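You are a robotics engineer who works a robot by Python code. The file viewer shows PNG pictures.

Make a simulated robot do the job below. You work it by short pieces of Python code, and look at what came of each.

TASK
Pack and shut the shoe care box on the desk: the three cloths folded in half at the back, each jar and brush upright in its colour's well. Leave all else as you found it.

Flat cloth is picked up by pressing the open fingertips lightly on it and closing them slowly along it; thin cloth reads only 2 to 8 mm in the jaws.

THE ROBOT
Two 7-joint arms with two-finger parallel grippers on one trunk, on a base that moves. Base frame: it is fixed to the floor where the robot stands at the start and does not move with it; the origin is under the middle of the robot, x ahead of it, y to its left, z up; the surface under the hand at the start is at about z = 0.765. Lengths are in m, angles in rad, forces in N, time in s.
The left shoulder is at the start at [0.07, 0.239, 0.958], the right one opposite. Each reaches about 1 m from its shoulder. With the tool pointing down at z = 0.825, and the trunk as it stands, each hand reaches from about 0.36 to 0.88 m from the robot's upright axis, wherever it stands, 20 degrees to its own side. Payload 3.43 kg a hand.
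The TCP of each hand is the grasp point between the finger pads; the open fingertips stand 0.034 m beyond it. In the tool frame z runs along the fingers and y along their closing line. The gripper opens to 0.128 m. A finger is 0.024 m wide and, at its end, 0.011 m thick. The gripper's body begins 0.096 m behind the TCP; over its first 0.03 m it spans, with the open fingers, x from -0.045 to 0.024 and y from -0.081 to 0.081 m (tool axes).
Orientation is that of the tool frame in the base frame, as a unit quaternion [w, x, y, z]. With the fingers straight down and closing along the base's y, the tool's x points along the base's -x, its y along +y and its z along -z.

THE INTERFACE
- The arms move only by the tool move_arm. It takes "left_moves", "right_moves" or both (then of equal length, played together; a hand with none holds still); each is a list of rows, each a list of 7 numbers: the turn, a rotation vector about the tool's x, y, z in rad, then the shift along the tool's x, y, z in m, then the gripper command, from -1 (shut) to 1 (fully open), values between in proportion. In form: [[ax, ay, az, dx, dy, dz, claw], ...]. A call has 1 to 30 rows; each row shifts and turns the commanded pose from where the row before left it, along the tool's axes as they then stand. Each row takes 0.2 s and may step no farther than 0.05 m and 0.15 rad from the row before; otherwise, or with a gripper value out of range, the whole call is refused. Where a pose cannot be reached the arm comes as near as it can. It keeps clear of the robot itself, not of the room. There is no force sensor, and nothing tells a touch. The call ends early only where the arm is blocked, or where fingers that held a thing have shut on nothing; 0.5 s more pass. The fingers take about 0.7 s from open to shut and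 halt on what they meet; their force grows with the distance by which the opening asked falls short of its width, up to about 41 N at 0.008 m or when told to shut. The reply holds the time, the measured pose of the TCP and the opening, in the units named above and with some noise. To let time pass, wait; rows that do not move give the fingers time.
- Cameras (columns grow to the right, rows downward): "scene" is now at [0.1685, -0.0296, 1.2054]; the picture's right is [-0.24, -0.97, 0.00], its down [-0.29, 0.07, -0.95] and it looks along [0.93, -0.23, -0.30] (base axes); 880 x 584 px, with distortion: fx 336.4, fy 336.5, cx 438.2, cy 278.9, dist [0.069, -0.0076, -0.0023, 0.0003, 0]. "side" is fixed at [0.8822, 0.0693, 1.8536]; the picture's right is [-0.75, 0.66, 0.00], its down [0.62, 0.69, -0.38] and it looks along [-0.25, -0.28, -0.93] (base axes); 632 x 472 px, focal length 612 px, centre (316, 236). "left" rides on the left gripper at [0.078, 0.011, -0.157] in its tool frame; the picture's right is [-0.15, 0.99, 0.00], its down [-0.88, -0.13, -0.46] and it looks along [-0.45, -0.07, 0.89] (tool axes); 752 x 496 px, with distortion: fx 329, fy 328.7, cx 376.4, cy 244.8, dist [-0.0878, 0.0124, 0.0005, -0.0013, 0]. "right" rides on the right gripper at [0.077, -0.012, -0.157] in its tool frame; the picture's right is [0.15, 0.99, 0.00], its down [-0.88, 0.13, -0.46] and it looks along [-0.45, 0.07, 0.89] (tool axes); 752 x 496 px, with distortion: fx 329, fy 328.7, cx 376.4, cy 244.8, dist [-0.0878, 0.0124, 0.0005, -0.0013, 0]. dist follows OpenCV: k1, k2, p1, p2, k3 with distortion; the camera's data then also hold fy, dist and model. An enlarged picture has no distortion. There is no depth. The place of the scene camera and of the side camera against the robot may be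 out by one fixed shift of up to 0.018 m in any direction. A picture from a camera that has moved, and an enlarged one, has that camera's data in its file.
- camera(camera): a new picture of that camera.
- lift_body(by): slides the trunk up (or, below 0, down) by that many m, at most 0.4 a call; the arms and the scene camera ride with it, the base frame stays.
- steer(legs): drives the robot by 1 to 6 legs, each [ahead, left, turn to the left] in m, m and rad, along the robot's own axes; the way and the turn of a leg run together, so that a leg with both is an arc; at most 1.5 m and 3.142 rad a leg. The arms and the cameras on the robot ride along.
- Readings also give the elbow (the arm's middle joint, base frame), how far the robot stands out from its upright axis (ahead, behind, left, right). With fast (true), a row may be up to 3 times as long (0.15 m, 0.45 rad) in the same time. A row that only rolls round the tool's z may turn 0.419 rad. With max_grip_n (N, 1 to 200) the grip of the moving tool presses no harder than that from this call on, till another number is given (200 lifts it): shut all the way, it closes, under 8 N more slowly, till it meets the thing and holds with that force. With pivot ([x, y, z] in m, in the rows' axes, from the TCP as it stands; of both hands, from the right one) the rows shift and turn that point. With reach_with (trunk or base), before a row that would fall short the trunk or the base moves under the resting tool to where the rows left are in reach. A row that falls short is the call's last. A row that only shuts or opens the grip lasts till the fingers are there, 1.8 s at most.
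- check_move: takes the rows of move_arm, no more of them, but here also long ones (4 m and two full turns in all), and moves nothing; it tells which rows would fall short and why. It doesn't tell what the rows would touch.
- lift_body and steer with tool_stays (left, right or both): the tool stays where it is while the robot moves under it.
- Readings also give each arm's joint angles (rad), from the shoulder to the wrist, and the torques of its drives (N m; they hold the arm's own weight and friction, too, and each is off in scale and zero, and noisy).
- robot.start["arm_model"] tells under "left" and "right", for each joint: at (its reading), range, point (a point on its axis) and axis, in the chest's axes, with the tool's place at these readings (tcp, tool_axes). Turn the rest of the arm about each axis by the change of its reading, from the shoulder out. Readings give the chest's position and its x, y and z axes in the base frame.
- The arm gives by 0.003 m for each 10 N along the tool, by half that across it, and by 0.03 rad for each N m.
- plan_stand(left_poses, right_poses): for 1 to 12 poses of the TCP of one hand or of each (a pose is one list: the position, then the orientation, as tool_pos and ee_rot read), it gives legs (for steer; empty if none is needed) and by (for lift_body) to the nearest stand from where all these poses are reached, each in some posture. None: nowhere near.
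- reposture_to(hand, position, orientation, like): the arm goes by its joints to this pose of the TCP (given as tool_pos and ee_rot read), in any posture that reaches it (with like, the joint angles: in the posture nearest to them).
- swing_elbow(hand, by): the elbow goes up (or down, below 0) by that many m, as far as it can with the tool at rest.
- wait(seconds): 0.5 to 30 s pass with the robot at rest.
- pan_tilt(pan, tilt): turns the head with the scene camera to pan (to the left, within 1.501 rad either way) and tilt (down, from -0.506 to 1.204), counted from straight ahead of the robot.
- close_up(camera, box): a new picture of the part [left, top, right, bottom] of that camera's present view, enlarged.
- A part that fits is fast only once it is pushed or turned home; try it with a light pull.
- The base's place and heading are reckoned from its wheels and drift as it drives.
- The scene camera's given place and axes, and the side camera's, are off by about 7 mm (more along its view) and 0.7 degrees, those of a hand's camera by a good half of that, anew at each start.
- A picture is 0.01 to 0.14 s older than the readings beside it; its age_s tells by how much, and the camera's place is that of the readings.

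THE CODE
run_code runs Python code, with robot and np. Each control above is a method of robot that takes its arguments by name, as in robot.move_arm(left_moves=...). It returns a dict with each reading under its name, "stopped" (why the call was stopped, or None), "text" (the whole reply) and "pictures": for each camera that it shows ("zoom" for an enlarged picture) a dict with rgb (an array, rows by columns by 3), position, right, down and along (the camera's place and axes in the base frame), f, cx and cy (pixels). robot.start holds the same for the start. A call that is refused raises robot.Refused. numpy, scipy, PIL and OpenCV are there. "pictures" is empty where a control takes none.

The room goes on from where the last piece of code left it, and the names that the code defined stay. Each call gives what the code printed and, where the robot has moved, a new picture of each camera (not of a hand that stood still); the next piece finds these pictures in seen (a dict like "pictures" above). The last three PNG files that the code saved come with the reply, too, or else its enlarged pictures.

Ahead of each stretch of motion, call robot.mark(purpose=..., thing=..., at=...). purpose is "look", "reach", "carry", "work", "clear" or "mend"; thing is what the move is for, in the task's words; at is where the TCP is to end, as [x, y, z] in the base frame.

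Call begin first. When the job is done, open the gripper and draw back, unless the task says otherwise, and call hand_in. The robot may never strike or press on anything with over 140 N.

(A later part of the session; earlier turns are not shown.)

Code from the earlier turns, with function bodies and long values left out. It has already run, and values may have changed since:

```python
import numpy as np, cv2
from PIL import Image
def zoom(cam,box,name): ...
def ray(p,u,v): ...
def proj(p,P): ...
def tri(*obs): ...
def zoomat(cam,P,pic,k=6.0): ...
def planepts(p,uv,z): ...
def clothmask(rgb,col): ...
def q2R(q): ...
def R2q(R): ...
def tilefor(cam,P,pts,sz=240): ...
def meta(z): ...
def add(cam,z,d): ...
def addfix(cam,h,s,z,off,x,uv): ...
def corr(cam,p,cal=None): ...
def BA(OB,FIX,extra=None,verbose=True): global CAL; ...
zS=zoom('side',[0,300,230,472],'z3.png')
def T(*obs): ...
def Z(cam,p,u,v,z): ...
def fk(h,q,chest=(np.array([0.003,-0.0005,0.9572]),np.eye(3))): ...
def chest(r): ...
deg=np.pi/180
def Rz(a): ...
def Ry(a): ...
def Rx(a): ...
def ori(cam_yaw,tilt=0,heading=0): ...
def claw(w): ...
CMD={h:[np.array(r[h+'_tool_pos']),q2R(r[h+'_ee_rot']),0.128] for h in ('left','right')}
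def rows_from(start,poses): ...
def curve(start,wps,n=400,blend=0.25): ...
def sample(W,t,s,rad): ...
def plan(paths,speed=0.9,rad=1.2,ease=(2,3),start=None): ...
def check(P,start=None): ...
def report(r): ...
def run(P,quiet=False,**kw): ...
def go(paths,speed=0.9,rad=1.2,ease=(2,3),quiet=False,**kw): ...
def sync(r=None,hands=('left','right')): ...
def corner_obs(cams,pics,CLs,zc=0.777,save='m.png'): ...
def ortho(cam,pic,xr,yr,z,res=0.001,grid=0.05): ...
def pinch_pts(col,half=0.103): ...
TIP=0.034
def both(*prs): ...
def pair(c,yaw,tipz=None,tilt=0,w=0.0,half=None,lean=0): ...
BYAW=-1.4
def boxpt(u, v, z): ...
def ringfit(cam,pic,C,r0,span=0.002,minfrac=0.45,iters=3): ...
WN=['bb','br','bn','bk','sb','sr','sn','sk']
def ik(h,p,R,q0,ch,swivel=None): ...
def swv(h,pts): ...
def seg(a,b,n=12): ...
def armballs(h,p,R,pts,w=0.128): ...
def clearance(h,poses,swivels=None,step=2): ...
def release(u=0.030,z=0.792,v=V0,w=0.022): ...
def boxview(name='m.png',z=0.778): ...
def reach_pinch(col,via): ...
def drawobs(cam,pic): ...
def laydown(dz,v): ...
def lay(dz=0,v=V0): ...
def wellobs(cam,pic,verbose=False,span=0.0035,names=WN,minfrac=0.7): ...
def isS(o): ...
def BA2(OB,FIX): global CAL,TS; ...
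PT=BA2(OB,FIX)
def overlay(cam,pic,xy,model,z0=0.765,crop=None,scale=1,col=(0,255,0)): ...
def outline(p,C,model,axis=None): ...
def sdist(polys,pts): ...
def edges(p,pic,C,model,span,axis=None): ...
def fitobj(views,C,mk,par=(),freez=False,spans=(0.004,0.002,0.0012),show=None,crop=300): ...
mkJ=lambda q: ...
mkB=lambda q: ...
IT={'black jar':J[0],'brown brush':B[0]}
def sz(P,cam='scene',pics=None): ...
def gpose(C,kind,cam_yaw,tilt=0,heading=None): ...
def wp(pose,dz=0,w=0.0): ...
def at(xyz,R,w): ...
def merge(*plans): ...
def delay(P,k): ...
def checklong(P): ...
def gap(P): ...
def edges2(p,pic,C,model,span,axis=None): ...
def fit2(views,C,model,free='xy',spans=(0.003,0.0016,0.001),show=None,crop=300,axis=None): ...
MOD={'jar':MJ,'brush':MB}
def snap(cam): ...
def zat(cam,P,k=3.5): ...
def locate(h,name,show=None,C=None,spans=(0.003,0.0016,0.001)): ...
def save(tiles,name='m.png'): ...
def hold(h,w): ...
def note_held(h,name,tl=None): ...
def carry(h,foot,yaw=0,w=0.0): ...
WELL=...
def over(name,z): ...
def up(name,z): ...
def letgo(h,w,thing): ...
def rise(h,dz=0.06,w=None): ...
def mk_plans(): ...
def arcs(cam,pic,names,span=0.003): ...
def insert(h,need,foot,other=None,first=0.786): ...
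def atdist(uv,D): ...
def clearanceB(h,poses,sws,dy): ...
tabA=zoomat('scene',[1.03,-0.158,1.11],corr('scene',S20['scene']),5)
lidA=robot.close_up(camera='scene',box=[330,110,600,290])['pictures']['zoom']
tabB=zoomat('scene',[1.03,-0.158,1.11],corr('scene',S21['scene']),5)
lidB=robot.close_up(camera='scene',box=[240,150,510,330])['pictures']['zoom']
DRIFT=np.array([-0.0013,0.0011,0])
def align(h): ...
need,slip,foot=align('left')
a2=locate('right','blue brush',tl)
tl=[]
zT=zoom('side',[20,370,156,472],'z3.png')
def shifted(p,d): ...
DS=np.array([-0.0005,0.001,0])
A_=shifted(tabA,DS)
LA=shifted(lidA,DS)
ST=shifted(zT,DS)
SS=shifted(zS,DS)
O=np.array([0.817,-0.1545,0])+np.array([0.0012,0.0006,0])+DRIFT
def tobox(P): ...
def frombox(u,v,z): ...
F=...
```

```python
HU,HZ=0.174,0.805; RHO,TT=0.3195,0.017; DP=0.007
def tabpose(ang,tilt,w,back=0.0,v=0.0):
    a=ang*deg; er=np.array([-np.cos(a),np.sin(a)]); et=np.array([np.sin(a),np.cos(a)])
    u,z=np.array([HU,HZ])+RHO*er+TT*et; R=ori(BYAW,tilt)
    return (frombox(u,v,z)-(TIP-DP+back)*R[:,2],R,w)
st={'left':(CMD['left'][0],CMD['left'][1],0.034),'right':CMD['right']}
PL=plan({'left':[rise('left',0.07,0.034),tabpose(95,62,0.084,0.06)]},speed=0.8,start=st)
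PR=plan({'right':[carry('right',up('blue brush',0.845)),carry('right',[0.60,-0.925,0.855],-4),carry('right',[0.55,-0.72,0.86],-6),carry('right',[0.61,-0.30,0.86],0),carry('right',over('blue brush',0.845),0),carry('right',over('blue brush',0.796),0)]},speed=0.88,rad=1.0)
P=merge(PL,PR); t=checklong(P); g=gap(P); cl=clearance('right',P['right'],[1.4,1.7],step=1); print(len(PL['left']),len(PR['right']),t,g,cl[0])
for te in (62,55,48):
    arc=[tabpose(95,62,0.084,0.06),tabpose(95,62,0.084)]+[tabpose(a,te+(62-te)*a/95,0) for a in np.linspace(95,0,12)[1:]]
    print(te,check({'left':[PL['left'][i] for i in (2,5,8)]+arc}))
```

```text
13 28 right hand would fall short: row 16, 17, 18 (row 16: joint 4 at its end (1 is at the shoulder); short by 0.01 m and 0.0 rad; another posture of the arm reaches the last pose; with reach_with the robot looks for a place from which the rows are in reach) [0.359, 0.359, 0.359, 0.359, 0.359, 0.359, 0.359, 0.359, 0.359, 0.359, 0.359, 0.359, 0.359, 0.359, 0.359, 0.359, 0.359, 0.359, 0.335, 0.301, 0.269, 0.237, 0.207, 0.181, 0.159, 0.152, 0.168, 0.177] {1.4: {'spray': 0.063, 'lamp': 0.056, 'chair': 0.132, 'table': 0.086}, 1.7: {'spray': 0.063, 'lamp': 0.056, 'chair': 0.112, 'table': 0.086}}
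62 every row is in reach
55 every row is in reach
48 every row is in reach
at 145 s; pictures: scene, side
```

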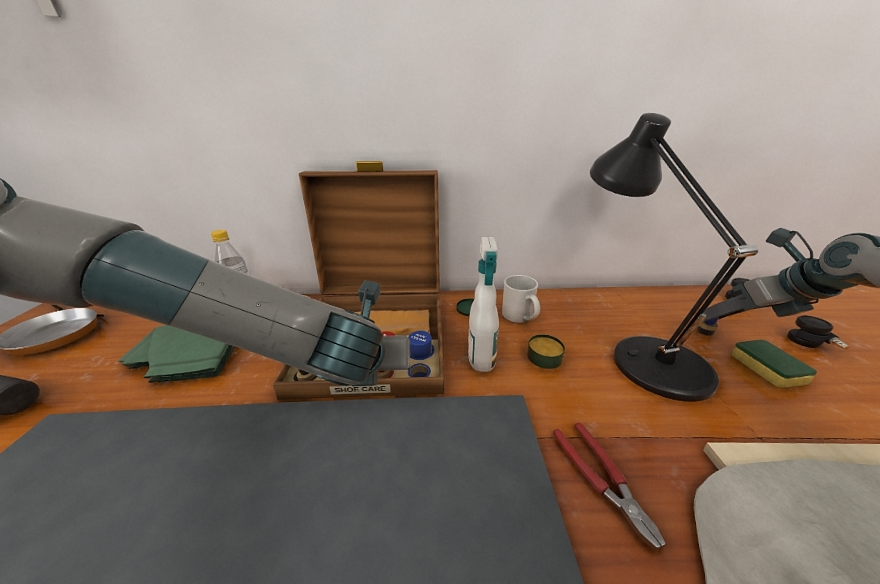

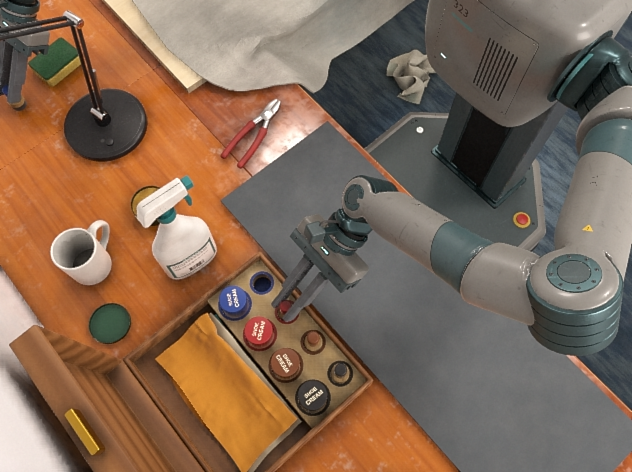

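```python
PR=plan({'right':[carry('right',up('blue brush',0.845)),carry('right',[0.61,-0.925,0.855],-4),carry('right',[0.59,-0.72,0.86],-6),carry('right',[0.635,-0.30,0.86],0),carry('right',over('blue brush',0.845),0),carry('right',over('blue brush',0.796),0)]},speed=0.88,rad=1.0)
P=merge(PL,PR); t=checklong(P); g=gap(P); cl=clearance('right',P['right'],[1.4,1.7],step=1); print(len(PL['left']),len(PR['right']),t,min(g),cl[0])
assert t=='every row is in reach' and min(g)>0.08 and min([9]+[v for d in cl[0].values() for v in d.values()])>0.035
letgo('left',0.034,'red brush')
robot.mark(purpose='carry',thing='blue brush; left hand heads for the lid',at=list(carry('right',over('blue brush',0.773),0)[0]))
r=run(P)
need,slip,foot=align('right')
```

```text
13 27 every row is in reach 0.152 {1.4: {'spray': 0.062, 'lamp': 0.056, 'chair': 0.132, 'table': 0.104}, 1.7: {'spray': 0.062, 'lamp': 0.056, 'chair': 0.112, 'table': 0.104}}
left [ 0.9585 -0.1585  1.1625] err mm [-0.3 -0.4 -0.1] rot [ 0.0007 -0.0001  0.0015] w 0.0848 elbow [0.488, 0.062, 1.254] 
   q [2.145, 0.281, -1.981, 1.183, -1.906, 0.908, 1.101] tau [34.53, -0.12, 6.21, -5.29, -0.56, -0.12, 0.09]
right [ 0.7068 -0.26    0.8621] err mm [ 0.3 -0.5 -0.1] rot [-0.0034  0.0048  0.0002] w 0.0209 elbow [0.526, -0.598, 1.173] 
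   q [1.93, 0.284, -1.97, 1.963, -2.066, 1.159, 1.682] tau [26.21, 0.9, 9.86, -1.37, -0.82, 0.05, -0.12]
stopped None t 152.2 chest [0.0634, -0.2678, 1.0367] base [0.058, -0.2718, 0.002]
blue brush foot [ 0.7192 -0.2587  0.7958] slip mm [ 0.2 -0.2] (0.2, 35) lean [0.0059 0.0021] rings (array([ 0.0009, -0.0014,  0.    ]), 396, 0.1) need mm [ 1.7 -1.1]
  head camera: need mm [ 1.9 -1.1] (0.13, 89) (193, 0.1)
at 152 s; pictures: scene, right, left, side, m.png
```

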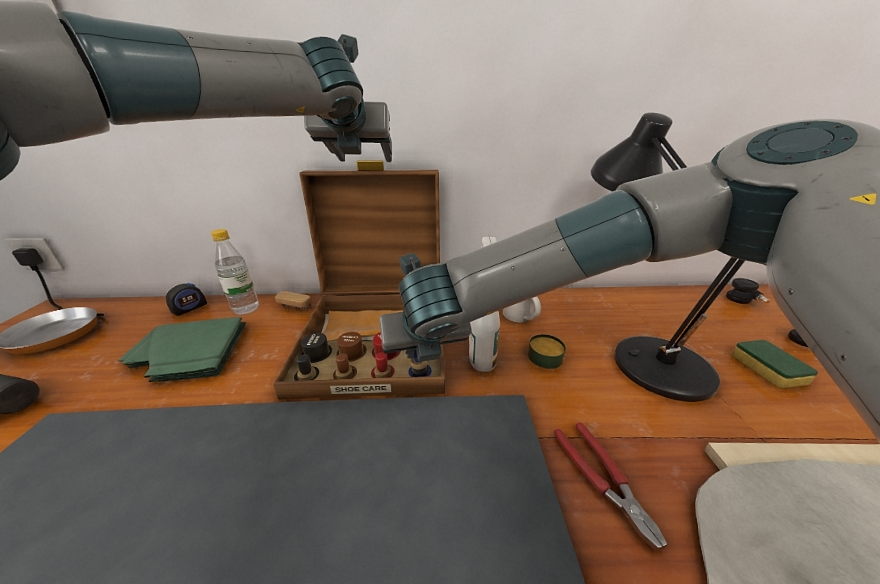

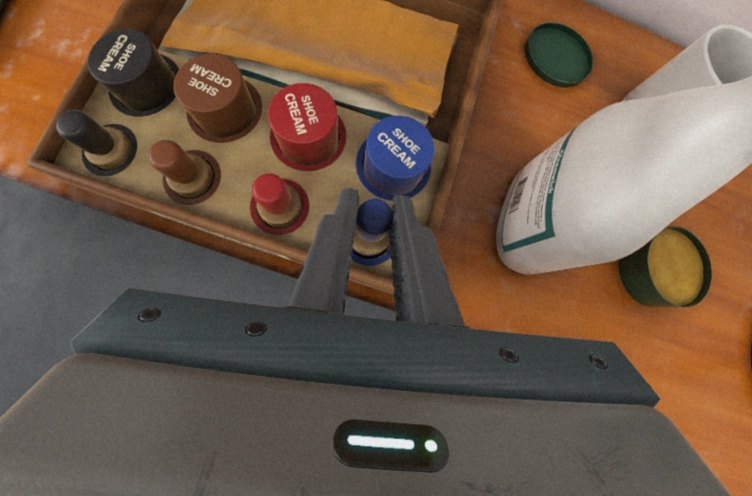

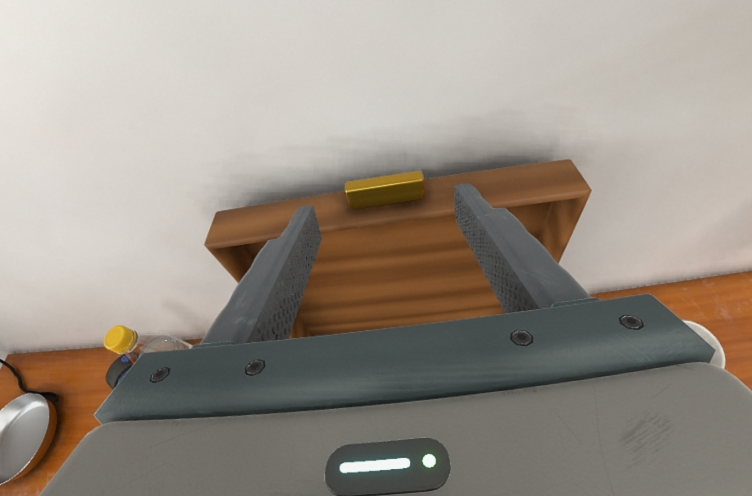

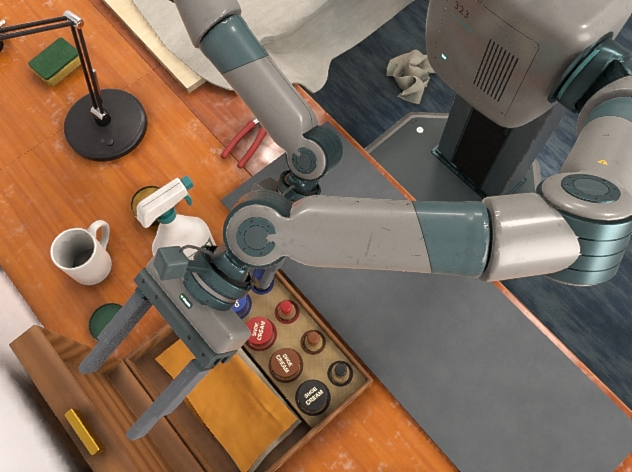

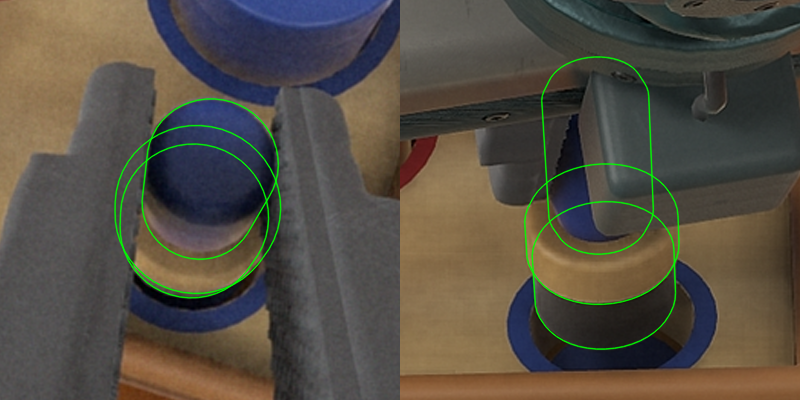

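```python
r=insert('right',np.array([0.0014,-0.001,0]),foot)
need2,slip2,foot2=align('right')
zl=zoom('left',[320,150,460,242],'z1.png'); pl=corr('left',zl); im=zl['rgb'].copy()
def lidpt(ang,rho,t,v):
    a=ang*deg; u,z=np.array([HU,HZ])+rho*np.array([-np.cos(a),np.sin(a)])+t*np.array([np.sin(a),np.cos(a)]); return frombox(u,v,z)
for rho in (0.303,0.325):
    for t_ in (0.011,0.023):
        for v in (-0.03,0.03): u_,v_=proj(pl,lidpt(95,rho,t_,v))[0]; cv2.circle(im,(int(u_),int(v_)),3,(255,0,0),-1)
Image.fromarray(im).save('z1.png')
```

```text
lag mm -0.1
lag mm 0.2
left [ 0.9585 -0.1583  1.1626] err mm [-0.3 -0.2 -0. ] rot [ 0.0007 -0.0001  0.0015] w 0.0848 elbow [0.488, 0.062, 1.254] 
   q [2.145, 0.281, -1.981, 1.183, -1.906, 0.908, 1.101] tau [34.14, 0.32, 5.78, -5.1, -0.54, -0.2, 0.07]
right [ 0.7078 -0.2608  0.8392] err mm [-0.1 -0.3  0.1] rot [-0.0047  0.0047 -0.0024] w 0.0209 elbow [0.531, -0.597, 1.156] 
   q [1.888, 0.281, -1.984, 1.962, -2.119, 1.159, 1.705] tau [26.33, -0.83, 9.28, -2.21, -0.79, 0.09, -0.08]
stopped None t 154.2 chest [0.0634, -0.2677, 1.0367] base [0.058, -0.2718, 0.002]
blue brush foot [ 0.7202 -0.2594  0.7729] slip mm [ 0.1 -0.1] (0.22, 36) lean [0.0057 0.0021] rings (array([ 0.0009, -0.0014,  0.    ]), 416, 0.1) need mm [ 0.6 -0.3]
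  head camera: need mm [-1.1  1.1] (0.4, 43) (154, 0.1)
at 154 s; pictures: scene, right, side, m.png, z1.png
```

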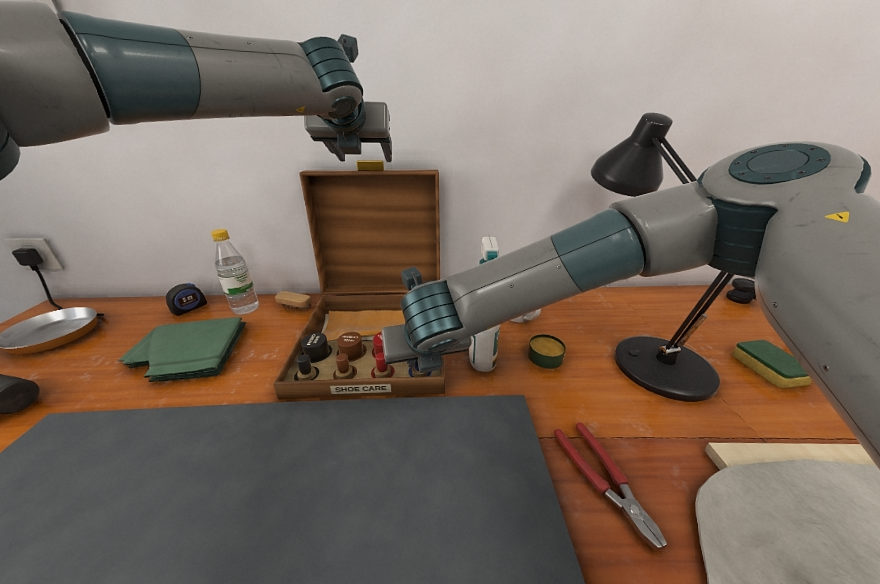

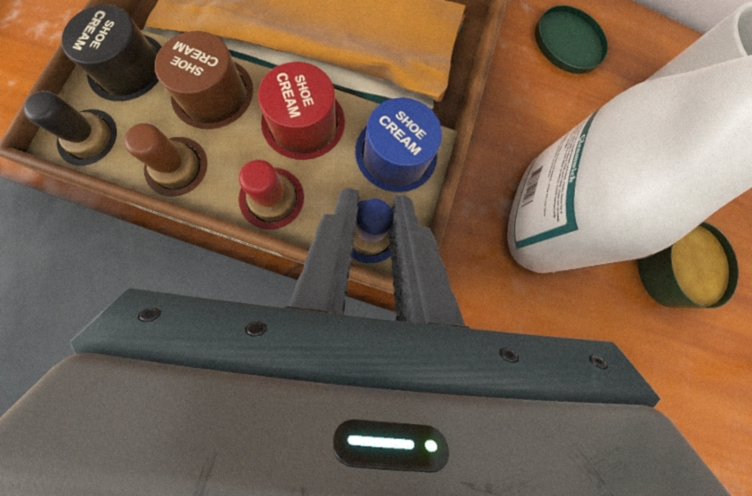

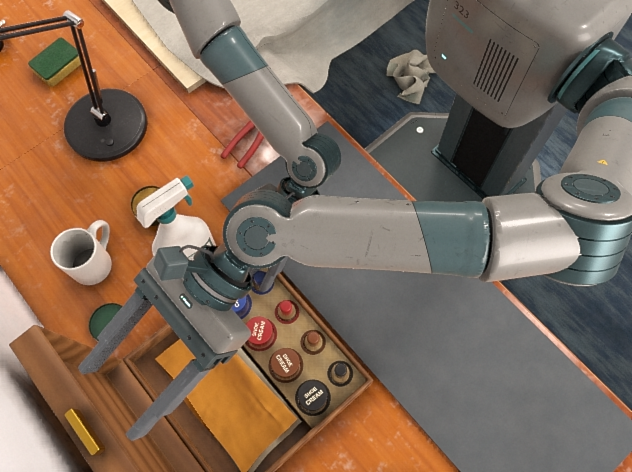

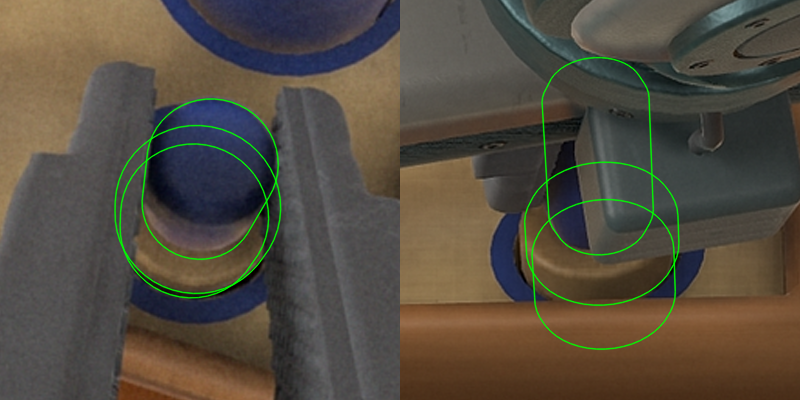

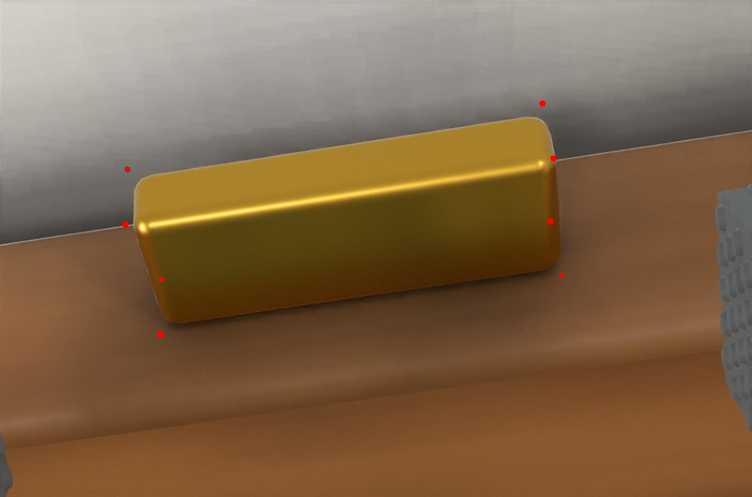

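```python
st={'right':(CMD['right'][0],CMD['right'][1],0.034),'left':CMD['left']}
PR=plan({'right':[rise('right',0.07,0.034),at([0.625,-0.29,0.94],ori(8,38),0.06),at([0.60,-0.48,0.96],ori(0,35),0.10)]},speed=0.8,start=st)
PL=plan({'left':[tabpose(95,62,0.084,0.0,v=-0.0005)]},speed=0.3)
P=merge(PR,delay(PL,3)); t=checklong(P); g=gap(P); cl=clearance('right',P['right'],[1.2,1.6],step=1); print(t,min(g),cl[0])
assert t=='every row is in reach' and min(g)>0.06 and min([9]+[v for d in cl[0].values() for v in d.values()])>0.035
letgo('right',0.034,'blue brush')
robot.mark(purpose='reach',thing='lid of the shoe care box',at=list(PL['left'][-1][0]))
r=run(P)
z1=zoom('scene',[265,285,455,410],'z1.png'); z2=zoom('left',[280,140,490,280],'z2.png')
```

```text
every row is in reach 0.149 {1.2: {'spray': 0.064}, 1.6: {'spray': 0.064, 'lamp': 0.113}}
left [ 1.0113 -0.16    1.1353] err mm [-0.5 -1.4  0.8] rot [-0.0027 -0.0045 -0.0006] w 0.0848 elbow [0.515, 0.025, 1.217] 
   q [2.033, 0.195, -1.967, 0.937, -1.868, 0.824, 0.965] tau [34.03, 0.73, 4.79, -4.07, -0.15, 0.03, -0.08]
right [ 0.6    -0.4805  0.9598] err mm [ 0.  -0.5 -0.2] rot [ 0.0007 -0.0029  0.0044] w 0.1001 elbow [0.382, -0.803, 1.219] 
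   q [2.229, 0.829, -1.965, 2.389, -1.824, 1.304, 1.585] tau [19.5, -6.75, 8.45, -3.31, -0.63, 0.05, -0.05]
stopped None t 158.3 chest [0.0627, -0.2687, 1.0377] base [0.058, -0.2718, 0.002]
at 158 s; pictures: scene, right, left, side, z1.png, z2.png
```

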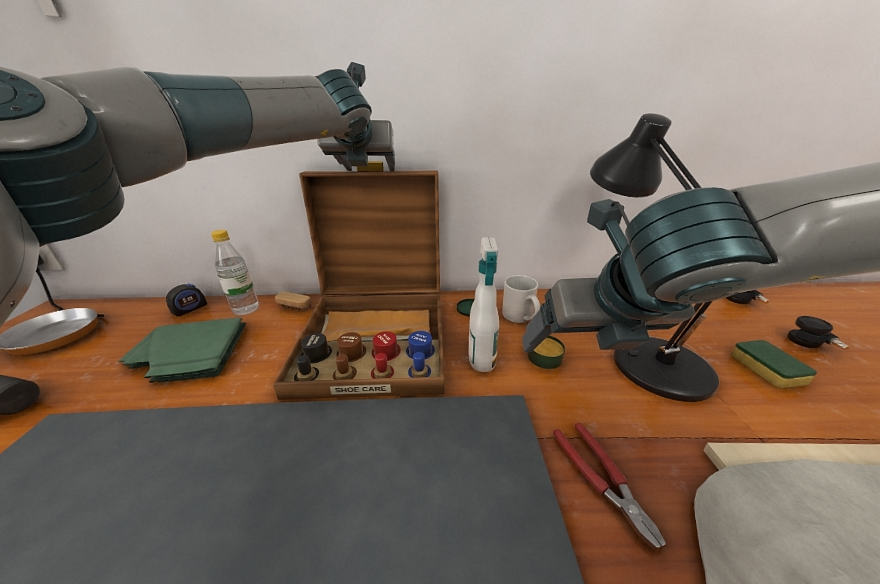

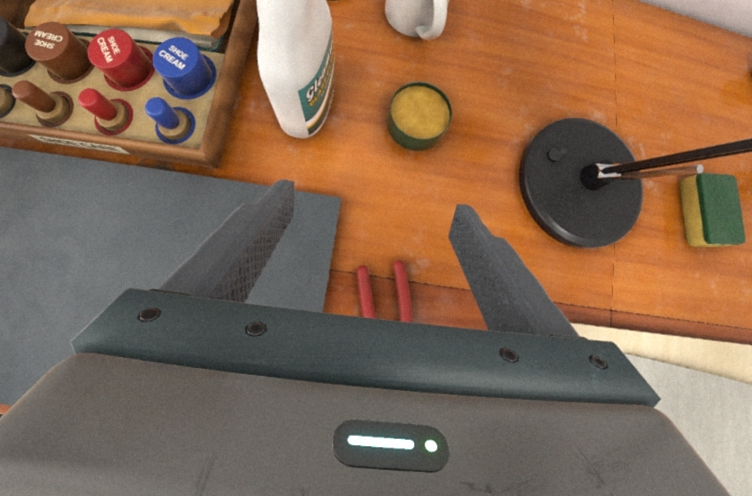

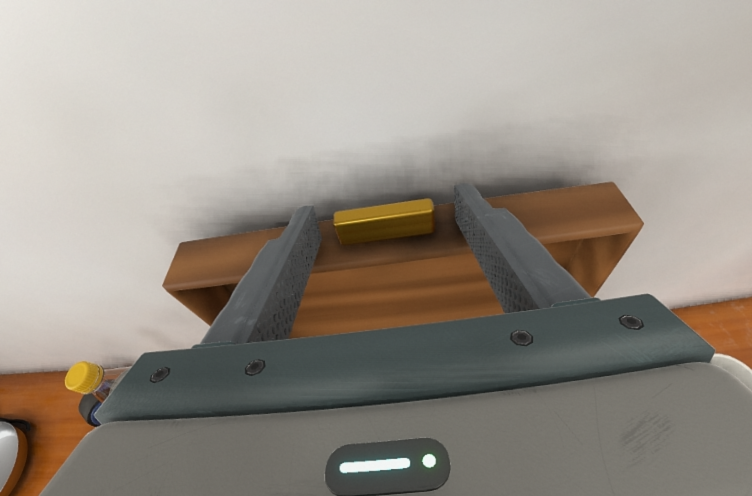

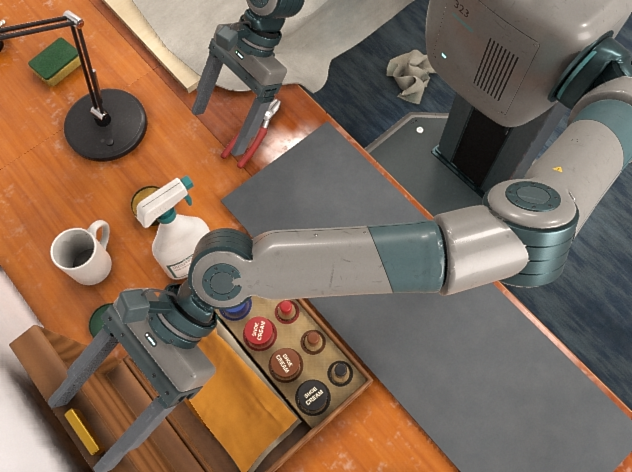

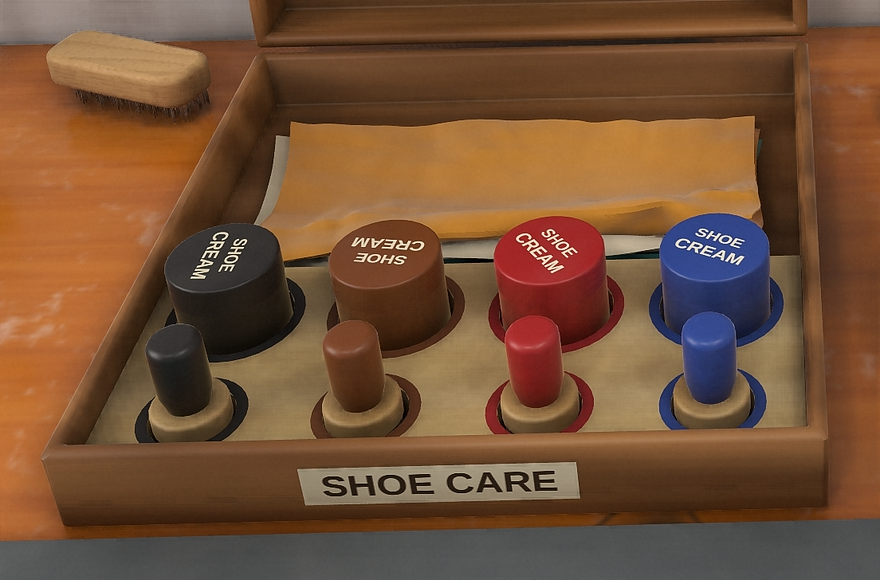

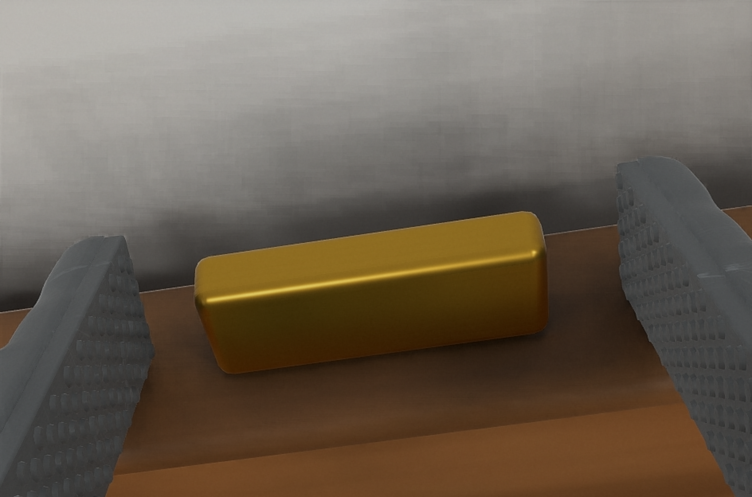

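```python
im=z1['rgb'].copy(); ps=corr('scene',z1)
for name,n in WELL.items():
    for P_ in outline(ps,np.r_[PT[n][:2]+[0.0008,-0.0003],0.773],MOD[name.split()[1]][-1:]): cv2.polylines(im,[(P_*16).astype(np.int32)],True,(0,255,0),1,cv2.LINE_AA,4)
Image.fromarray(im).save('z1.png')
robot.mark(purpose='work',thing='lid of the shoe care box',at=list(tabpose(0,58,0)[0]))
r=run({'left':[tabpose(95,62,0.07,v=0.0003),tabpose(95,62,0.0,v=0.0003),tabpose(95,62,0.0,v=0.0003)]},max_grip_n=15)
```

```text
left [ 1.0117 -0.1589  1.1352] err mm [-0.1 -1.1  0.7] rot [-0.0048  0.0026  0.0029] w 0.0602 elbow [0.516, 0.025, 1.216] 
   q [2.032, 0.195, -1.962, 0.929, -1.857, 0.831, 0.955] tau [35.12, 0.34, 4.88, -4.63, -0.24, 0.0, -0.18]
right [ 0.6003 -0.4806  0.9598] err mm [ 0.3 -0.6 -0.2] rot [ 0.0007 -0.0029  0.0044] w 0.1001 elbow [0.382, -0.803, 1.219] 
   q [2.229, 0.829, -1.965, 2.389, -1.824, 1.304, 1.585] tau [19.3, -6.0, 8.28, -2.81, -0.69, 0.11, -0.09]
stopped None t 160.7 chest [0.0629, -0.2689, 1.0376] base [0.058, -0.2718, 0.002]
at 161 s; pictures: scene, left, side, z1.png
```

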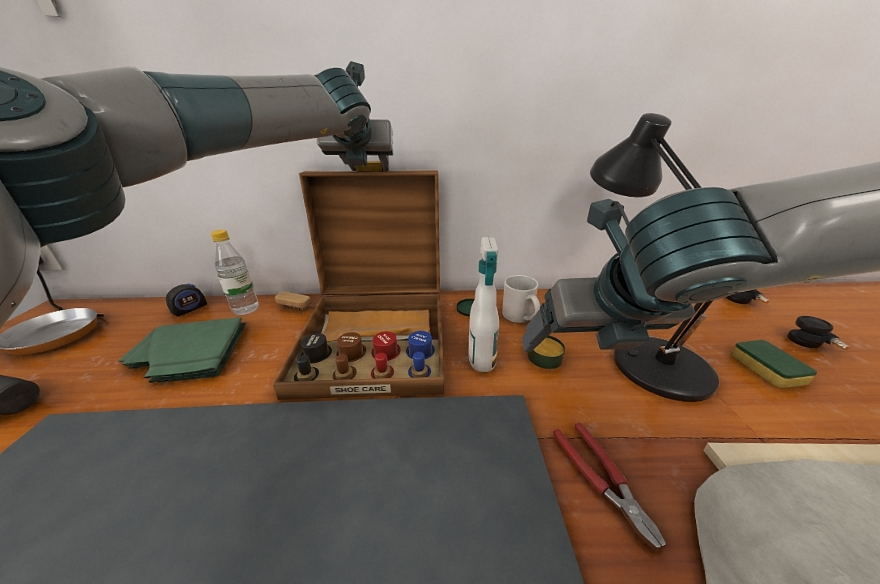

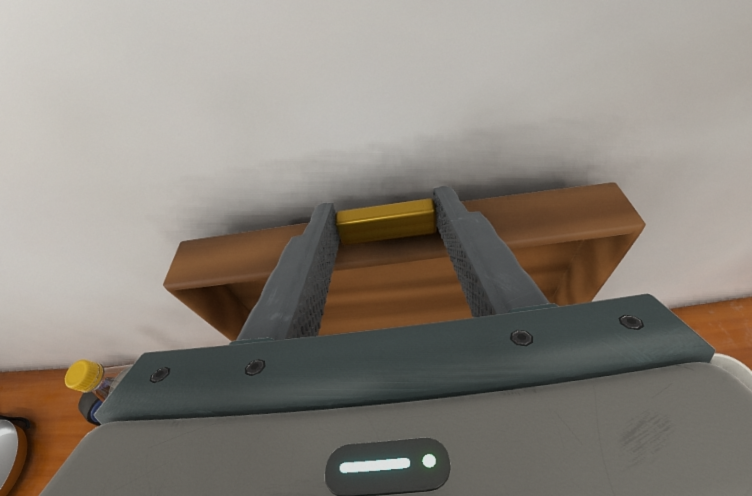

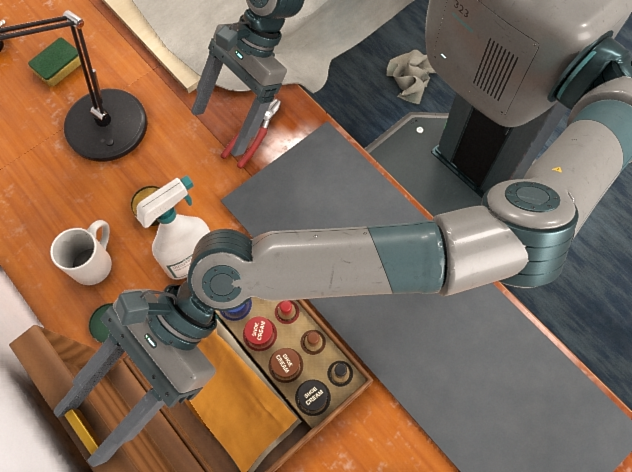

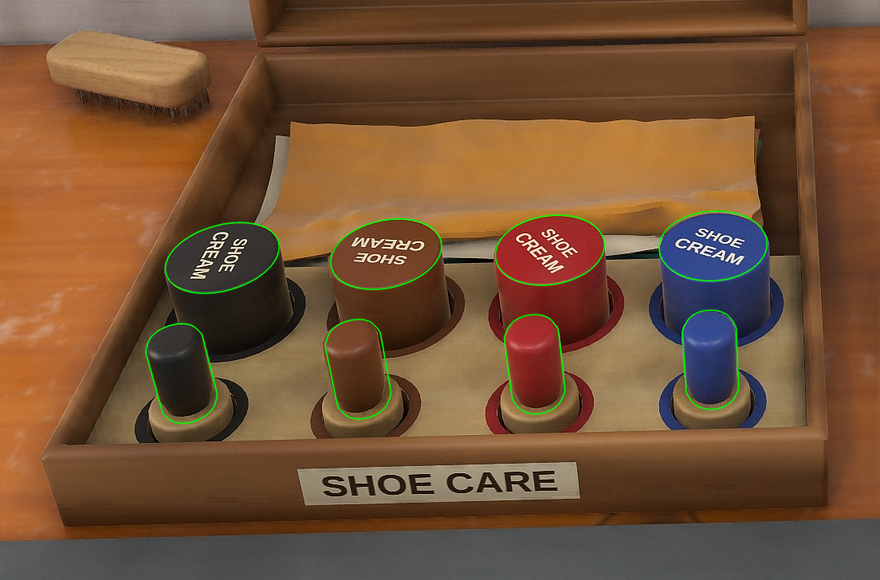

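```python
def arc(angs): return {'left':[tabpose(a,62,0.0,v=0.0003) for a in angs]}
def lidcheck(ang):
    zl=zat('left',lidpt(ang,0.315,0.017,0),3.2); pl=corr('left',zl); im=zl['rgb'].copy()
    for rho in (0.303,0.325):
        for t_ in (0.011,0.023):
            for v in (-0.03,0.03): u_,v_=proj(pl,lidpt(ang,rho,t_,v))[0]; cv2.circle(im,(int(u_),int(v_)),3,(255,0,0),-1)
    Image.fromarray(im).save('z1.png')
    zs=zat('scene',frombox(-0.11,0,0.79),4); print('box',arcs('scene',zs,WN)) if ang>40 else None
r=run(arc([93.5,90.5,86,81,76,71,66,62,60]))
lidcheck(60)
```

```text
left [ 0.8224 -0.154   1.102 ] err mm [ 0.4 -0.8 -0.9] rot [-0.0071  0.0027 -0.0008] w 0.0601 elbow [0.447, 0.139, 1.272] 
   q [2.243, 0.468, -2.018, 1.813, -2.143, 1.093, 1.555] tau [31.37, -1.95, 8.32, -5.43, -1.23, 0.02, -0.32]
right [ 0.6005 -0.4796  0.9599] err mm [ 0.5  0.4 -0.1] rot [-0.0006 -0.0029  0.0019] w 0.1001 elbow [0.382, -0.803, 1.218] 
   q [2.231, 0.829, -1.963, 2.388, -1.82, 1.304, 1.585] tau [19.05, -6.45, 8.06, -2.84, -0.72, 0.08, -0.09]
stopped None t 163.3 chest [0.063, -0.2681, 1.0366] base [0.058, -0.2718, 0.002]
box (array([ 0.0012, -0.0001,  0.    ]), 786, 0.2)
at 163 s; pictures: scene, left, side, z1.png
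```

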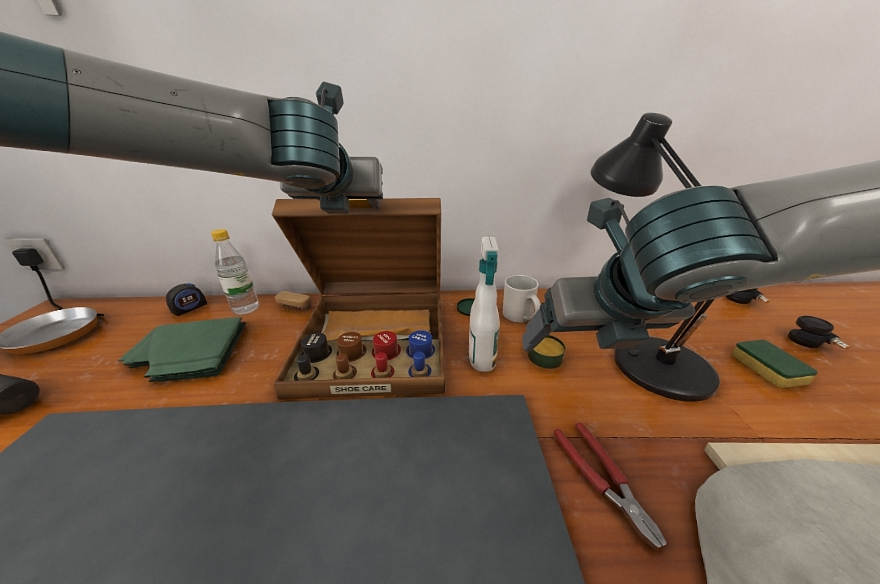

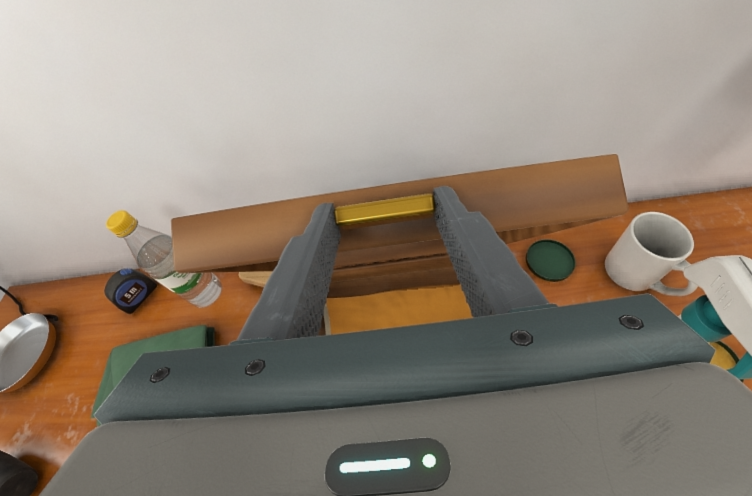

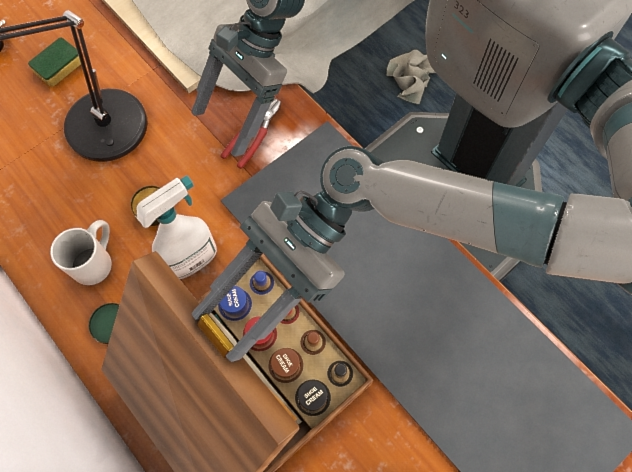

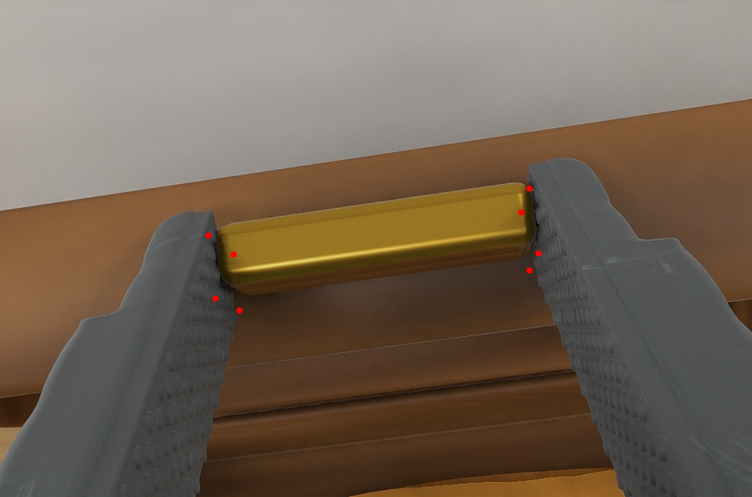

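```python
P=arc([58,54,49,43,37,31,25,19,14,10,8]); t=check(P); assert t=='every row is in reach',t
r=run(P)
lidcheck(8)
```

```text
left [ 0.6509 -0.1498  0.881 ] err mm [-2.2 -0.7  2. ] rot [-0.0096 -0.0001  0.007 ] w 0.0601 elbow [0.504, 0.131, 1.17] 
   q [1.958, 0.443, -2.18, 2.438, -2.651, 1.583, 2.19] tau [26.65, -0.91, 6.04, -2.23, -1.37, 0.61, -0.29]
right [ 0.6003 -0.4796  0.96  ] err mm [0.3 0.4 0. ] rot [ 0.0007 -0.0029  0.0044] w 0.1001 elbow [0.383, -0.803, 1.218] 
   q [2.231, 0.829, -1.963, 2.386, -1.82, 1.304, 1.581] tau [19.8, -6.16, 7.89, -2.49, -0.73, 0.03, -0.08]
stopped None t 166.1 chest [0.062, -0.2681, 1.0363] base [0.058, -0.2718, 0.002]
at 166 s; pictures: scene, left, side, z1.png
```

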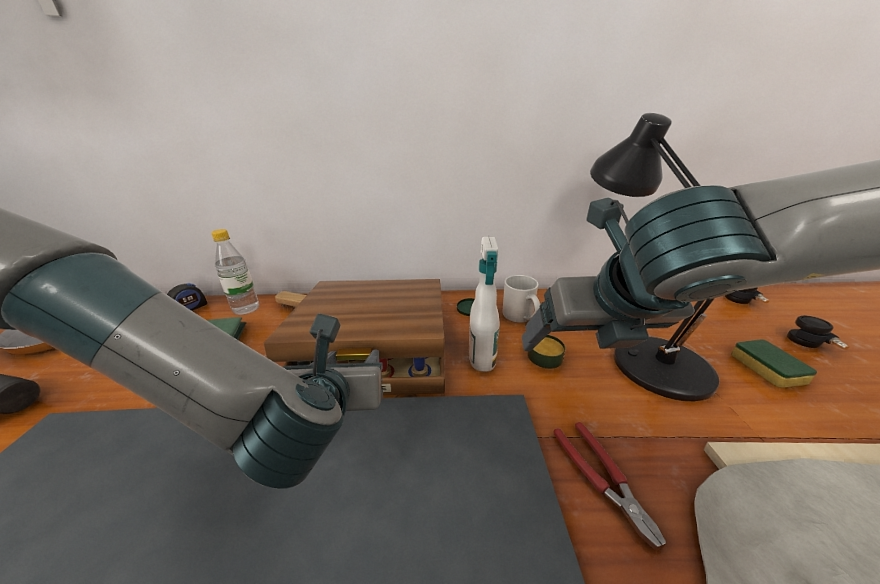

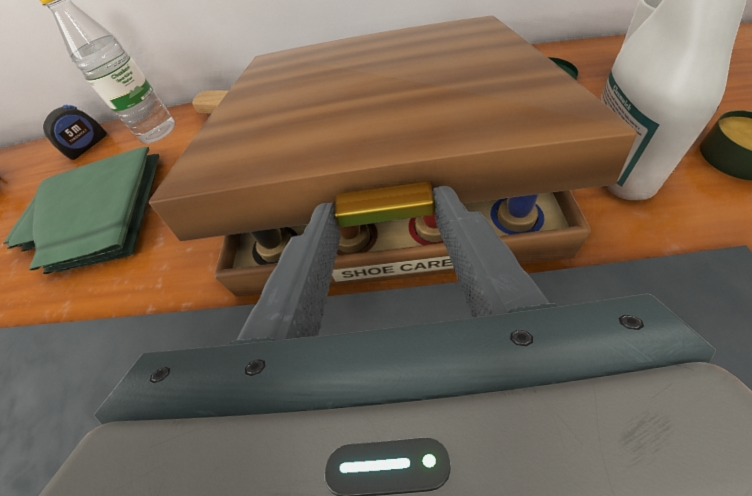

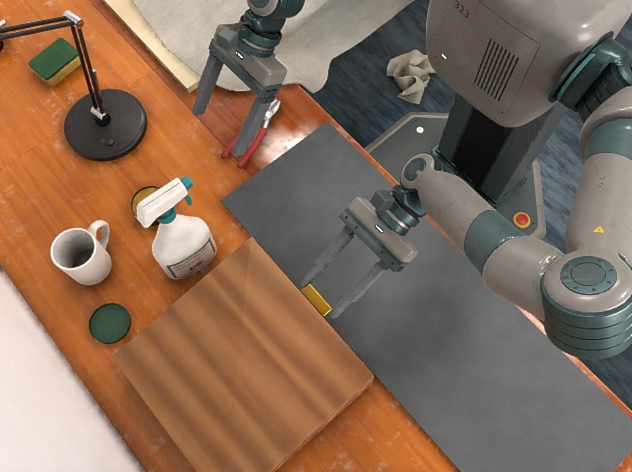

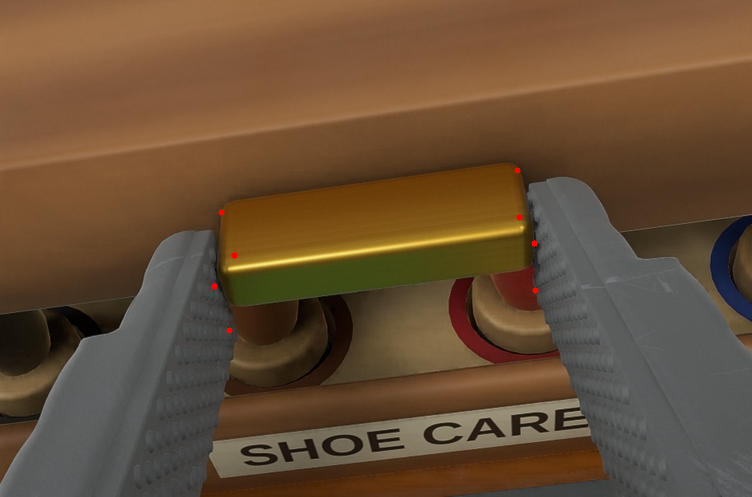

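```python
RHO=0.321
P=arc([6,4,2.2,1.0,0.2,-0.3]); t=check(P); assert t=='every row is in reach',t
r=run(P)
lidcheck(0)
z2=zoom('scene',[255,300,465,420],'z2.png')
```

```text
left [ 0.6444 -0.1497  0.8341] err mm [-1.6 -0.8  1.1] rot [-0.0096 -0.0001  0.007 ] w 0.0601 elbow [0.521, 0.12, 1.13] 
   q [1.85, 0.414, -2.239, 2.426, -2.77, 1.639, 2.239] tau [27.3, -0.76, 5.98, -1.38, -1.12, 0.46, -0.34]
right [ 0.6001 -0.4797  0.96  ] err mm [0.1 0.3 0. ] rot [-0.0006 -0.0029  0.0019] w 0.1001 elbow [0.383, -0.803, 1.219] 
   q [2.227, 0.829, -1.965, 2.388, -1.826, 1.302, 1.587] tau [18.81, -6.48, 8.18, -3.43, -0.7, -0.03, -0.01]
stopped None t 167.6 chest [0.062, -0.2681, 1.0382] base [0.0579, -0.2718, 0.002]
at 168 s; pictures: scene, left, side, z1.png, z2.png
```

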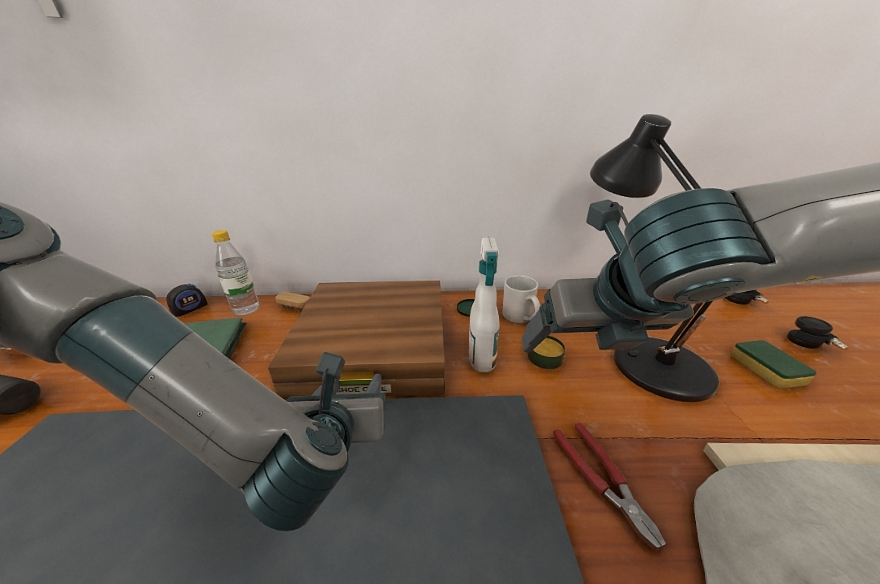

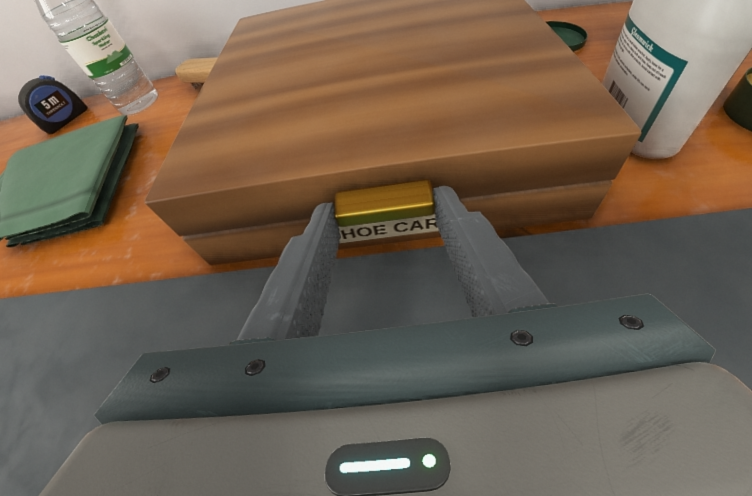

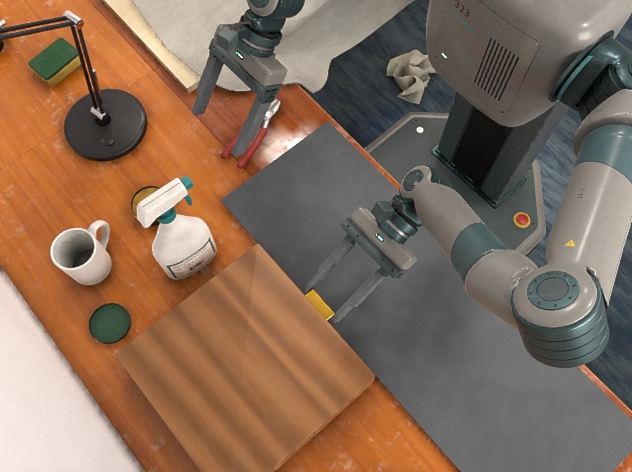

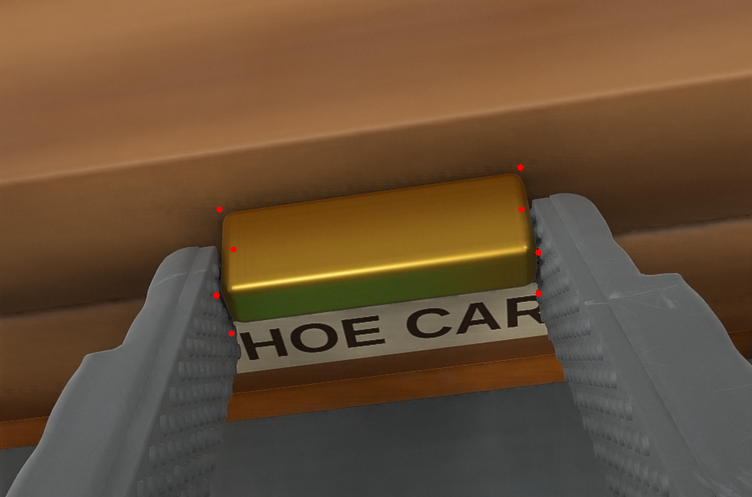

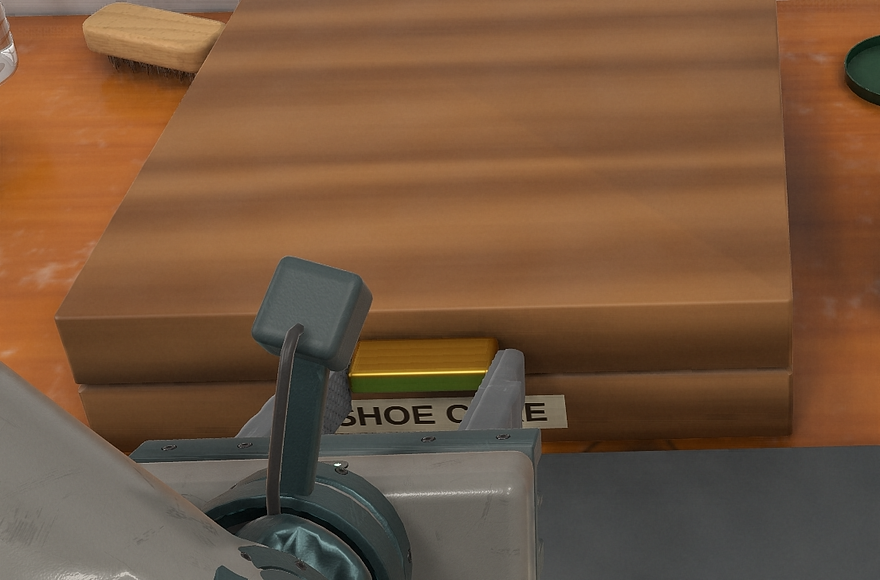

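```python
st={'left':(CMD['left'][0],CMD['left'][1],0.088),'right':CMD['right']}
p,R,_=CMD['left']
PL=plan({'left':[(p+np.array([-0.014,0,0.03]),ori(BYAW,57),0.09),at([0.60,0.03,0.98],ori(-5,38),0.11)]},speed=0.7,start=st)
t=check(PL); print(t); assert t=='every row is in reach'
letgo('left',0.088,'lid of the shoe care box')
r=run(PL)
z1=zoom('scene',[255,320,465,420],'z1.png'); z2=zoom('scene',[395,355,465,402],'z2.png'); z3=zoom('right',[0,0,300,200],'z3.png')
```

```text
every row is in reach
left [0.5987 0.0283 0.9806] err mm [-1.3 -1.7  0.6] rot [-0.005  -0.001   0.0009] w 0.1101 elbow [0.298, 0.328, 1.206] 
   q [2.429, 1.045, -2.155, 2.393, -1.819, 1.215, 1.279] tau [17.98, -9.12, 6.36, -3.95, -0.42, 0.1, 0.01]
right [ 0.6003 -0.4791  0.96  ] err mm [0.3 0.9 0. ] rot [-0.0006 -0.0029  0.0019] w 0.1001 elbow [0.383, -0.803, 1.218] 
   q [2.229, 0.827, -1.965, 2.386, -1.822, 1.302, 1.583] tau [18.77, -7.06, 7.98, -3.01, -0.73, 0.13, -0.02]
stopped None t 170.7 chest [0.0617, -0.2676, 1.0371] base [0.058, -0.2718, 0.002]
at 171 s; pictures: scene, left, side, z1.png, z2.png, z3.png
```

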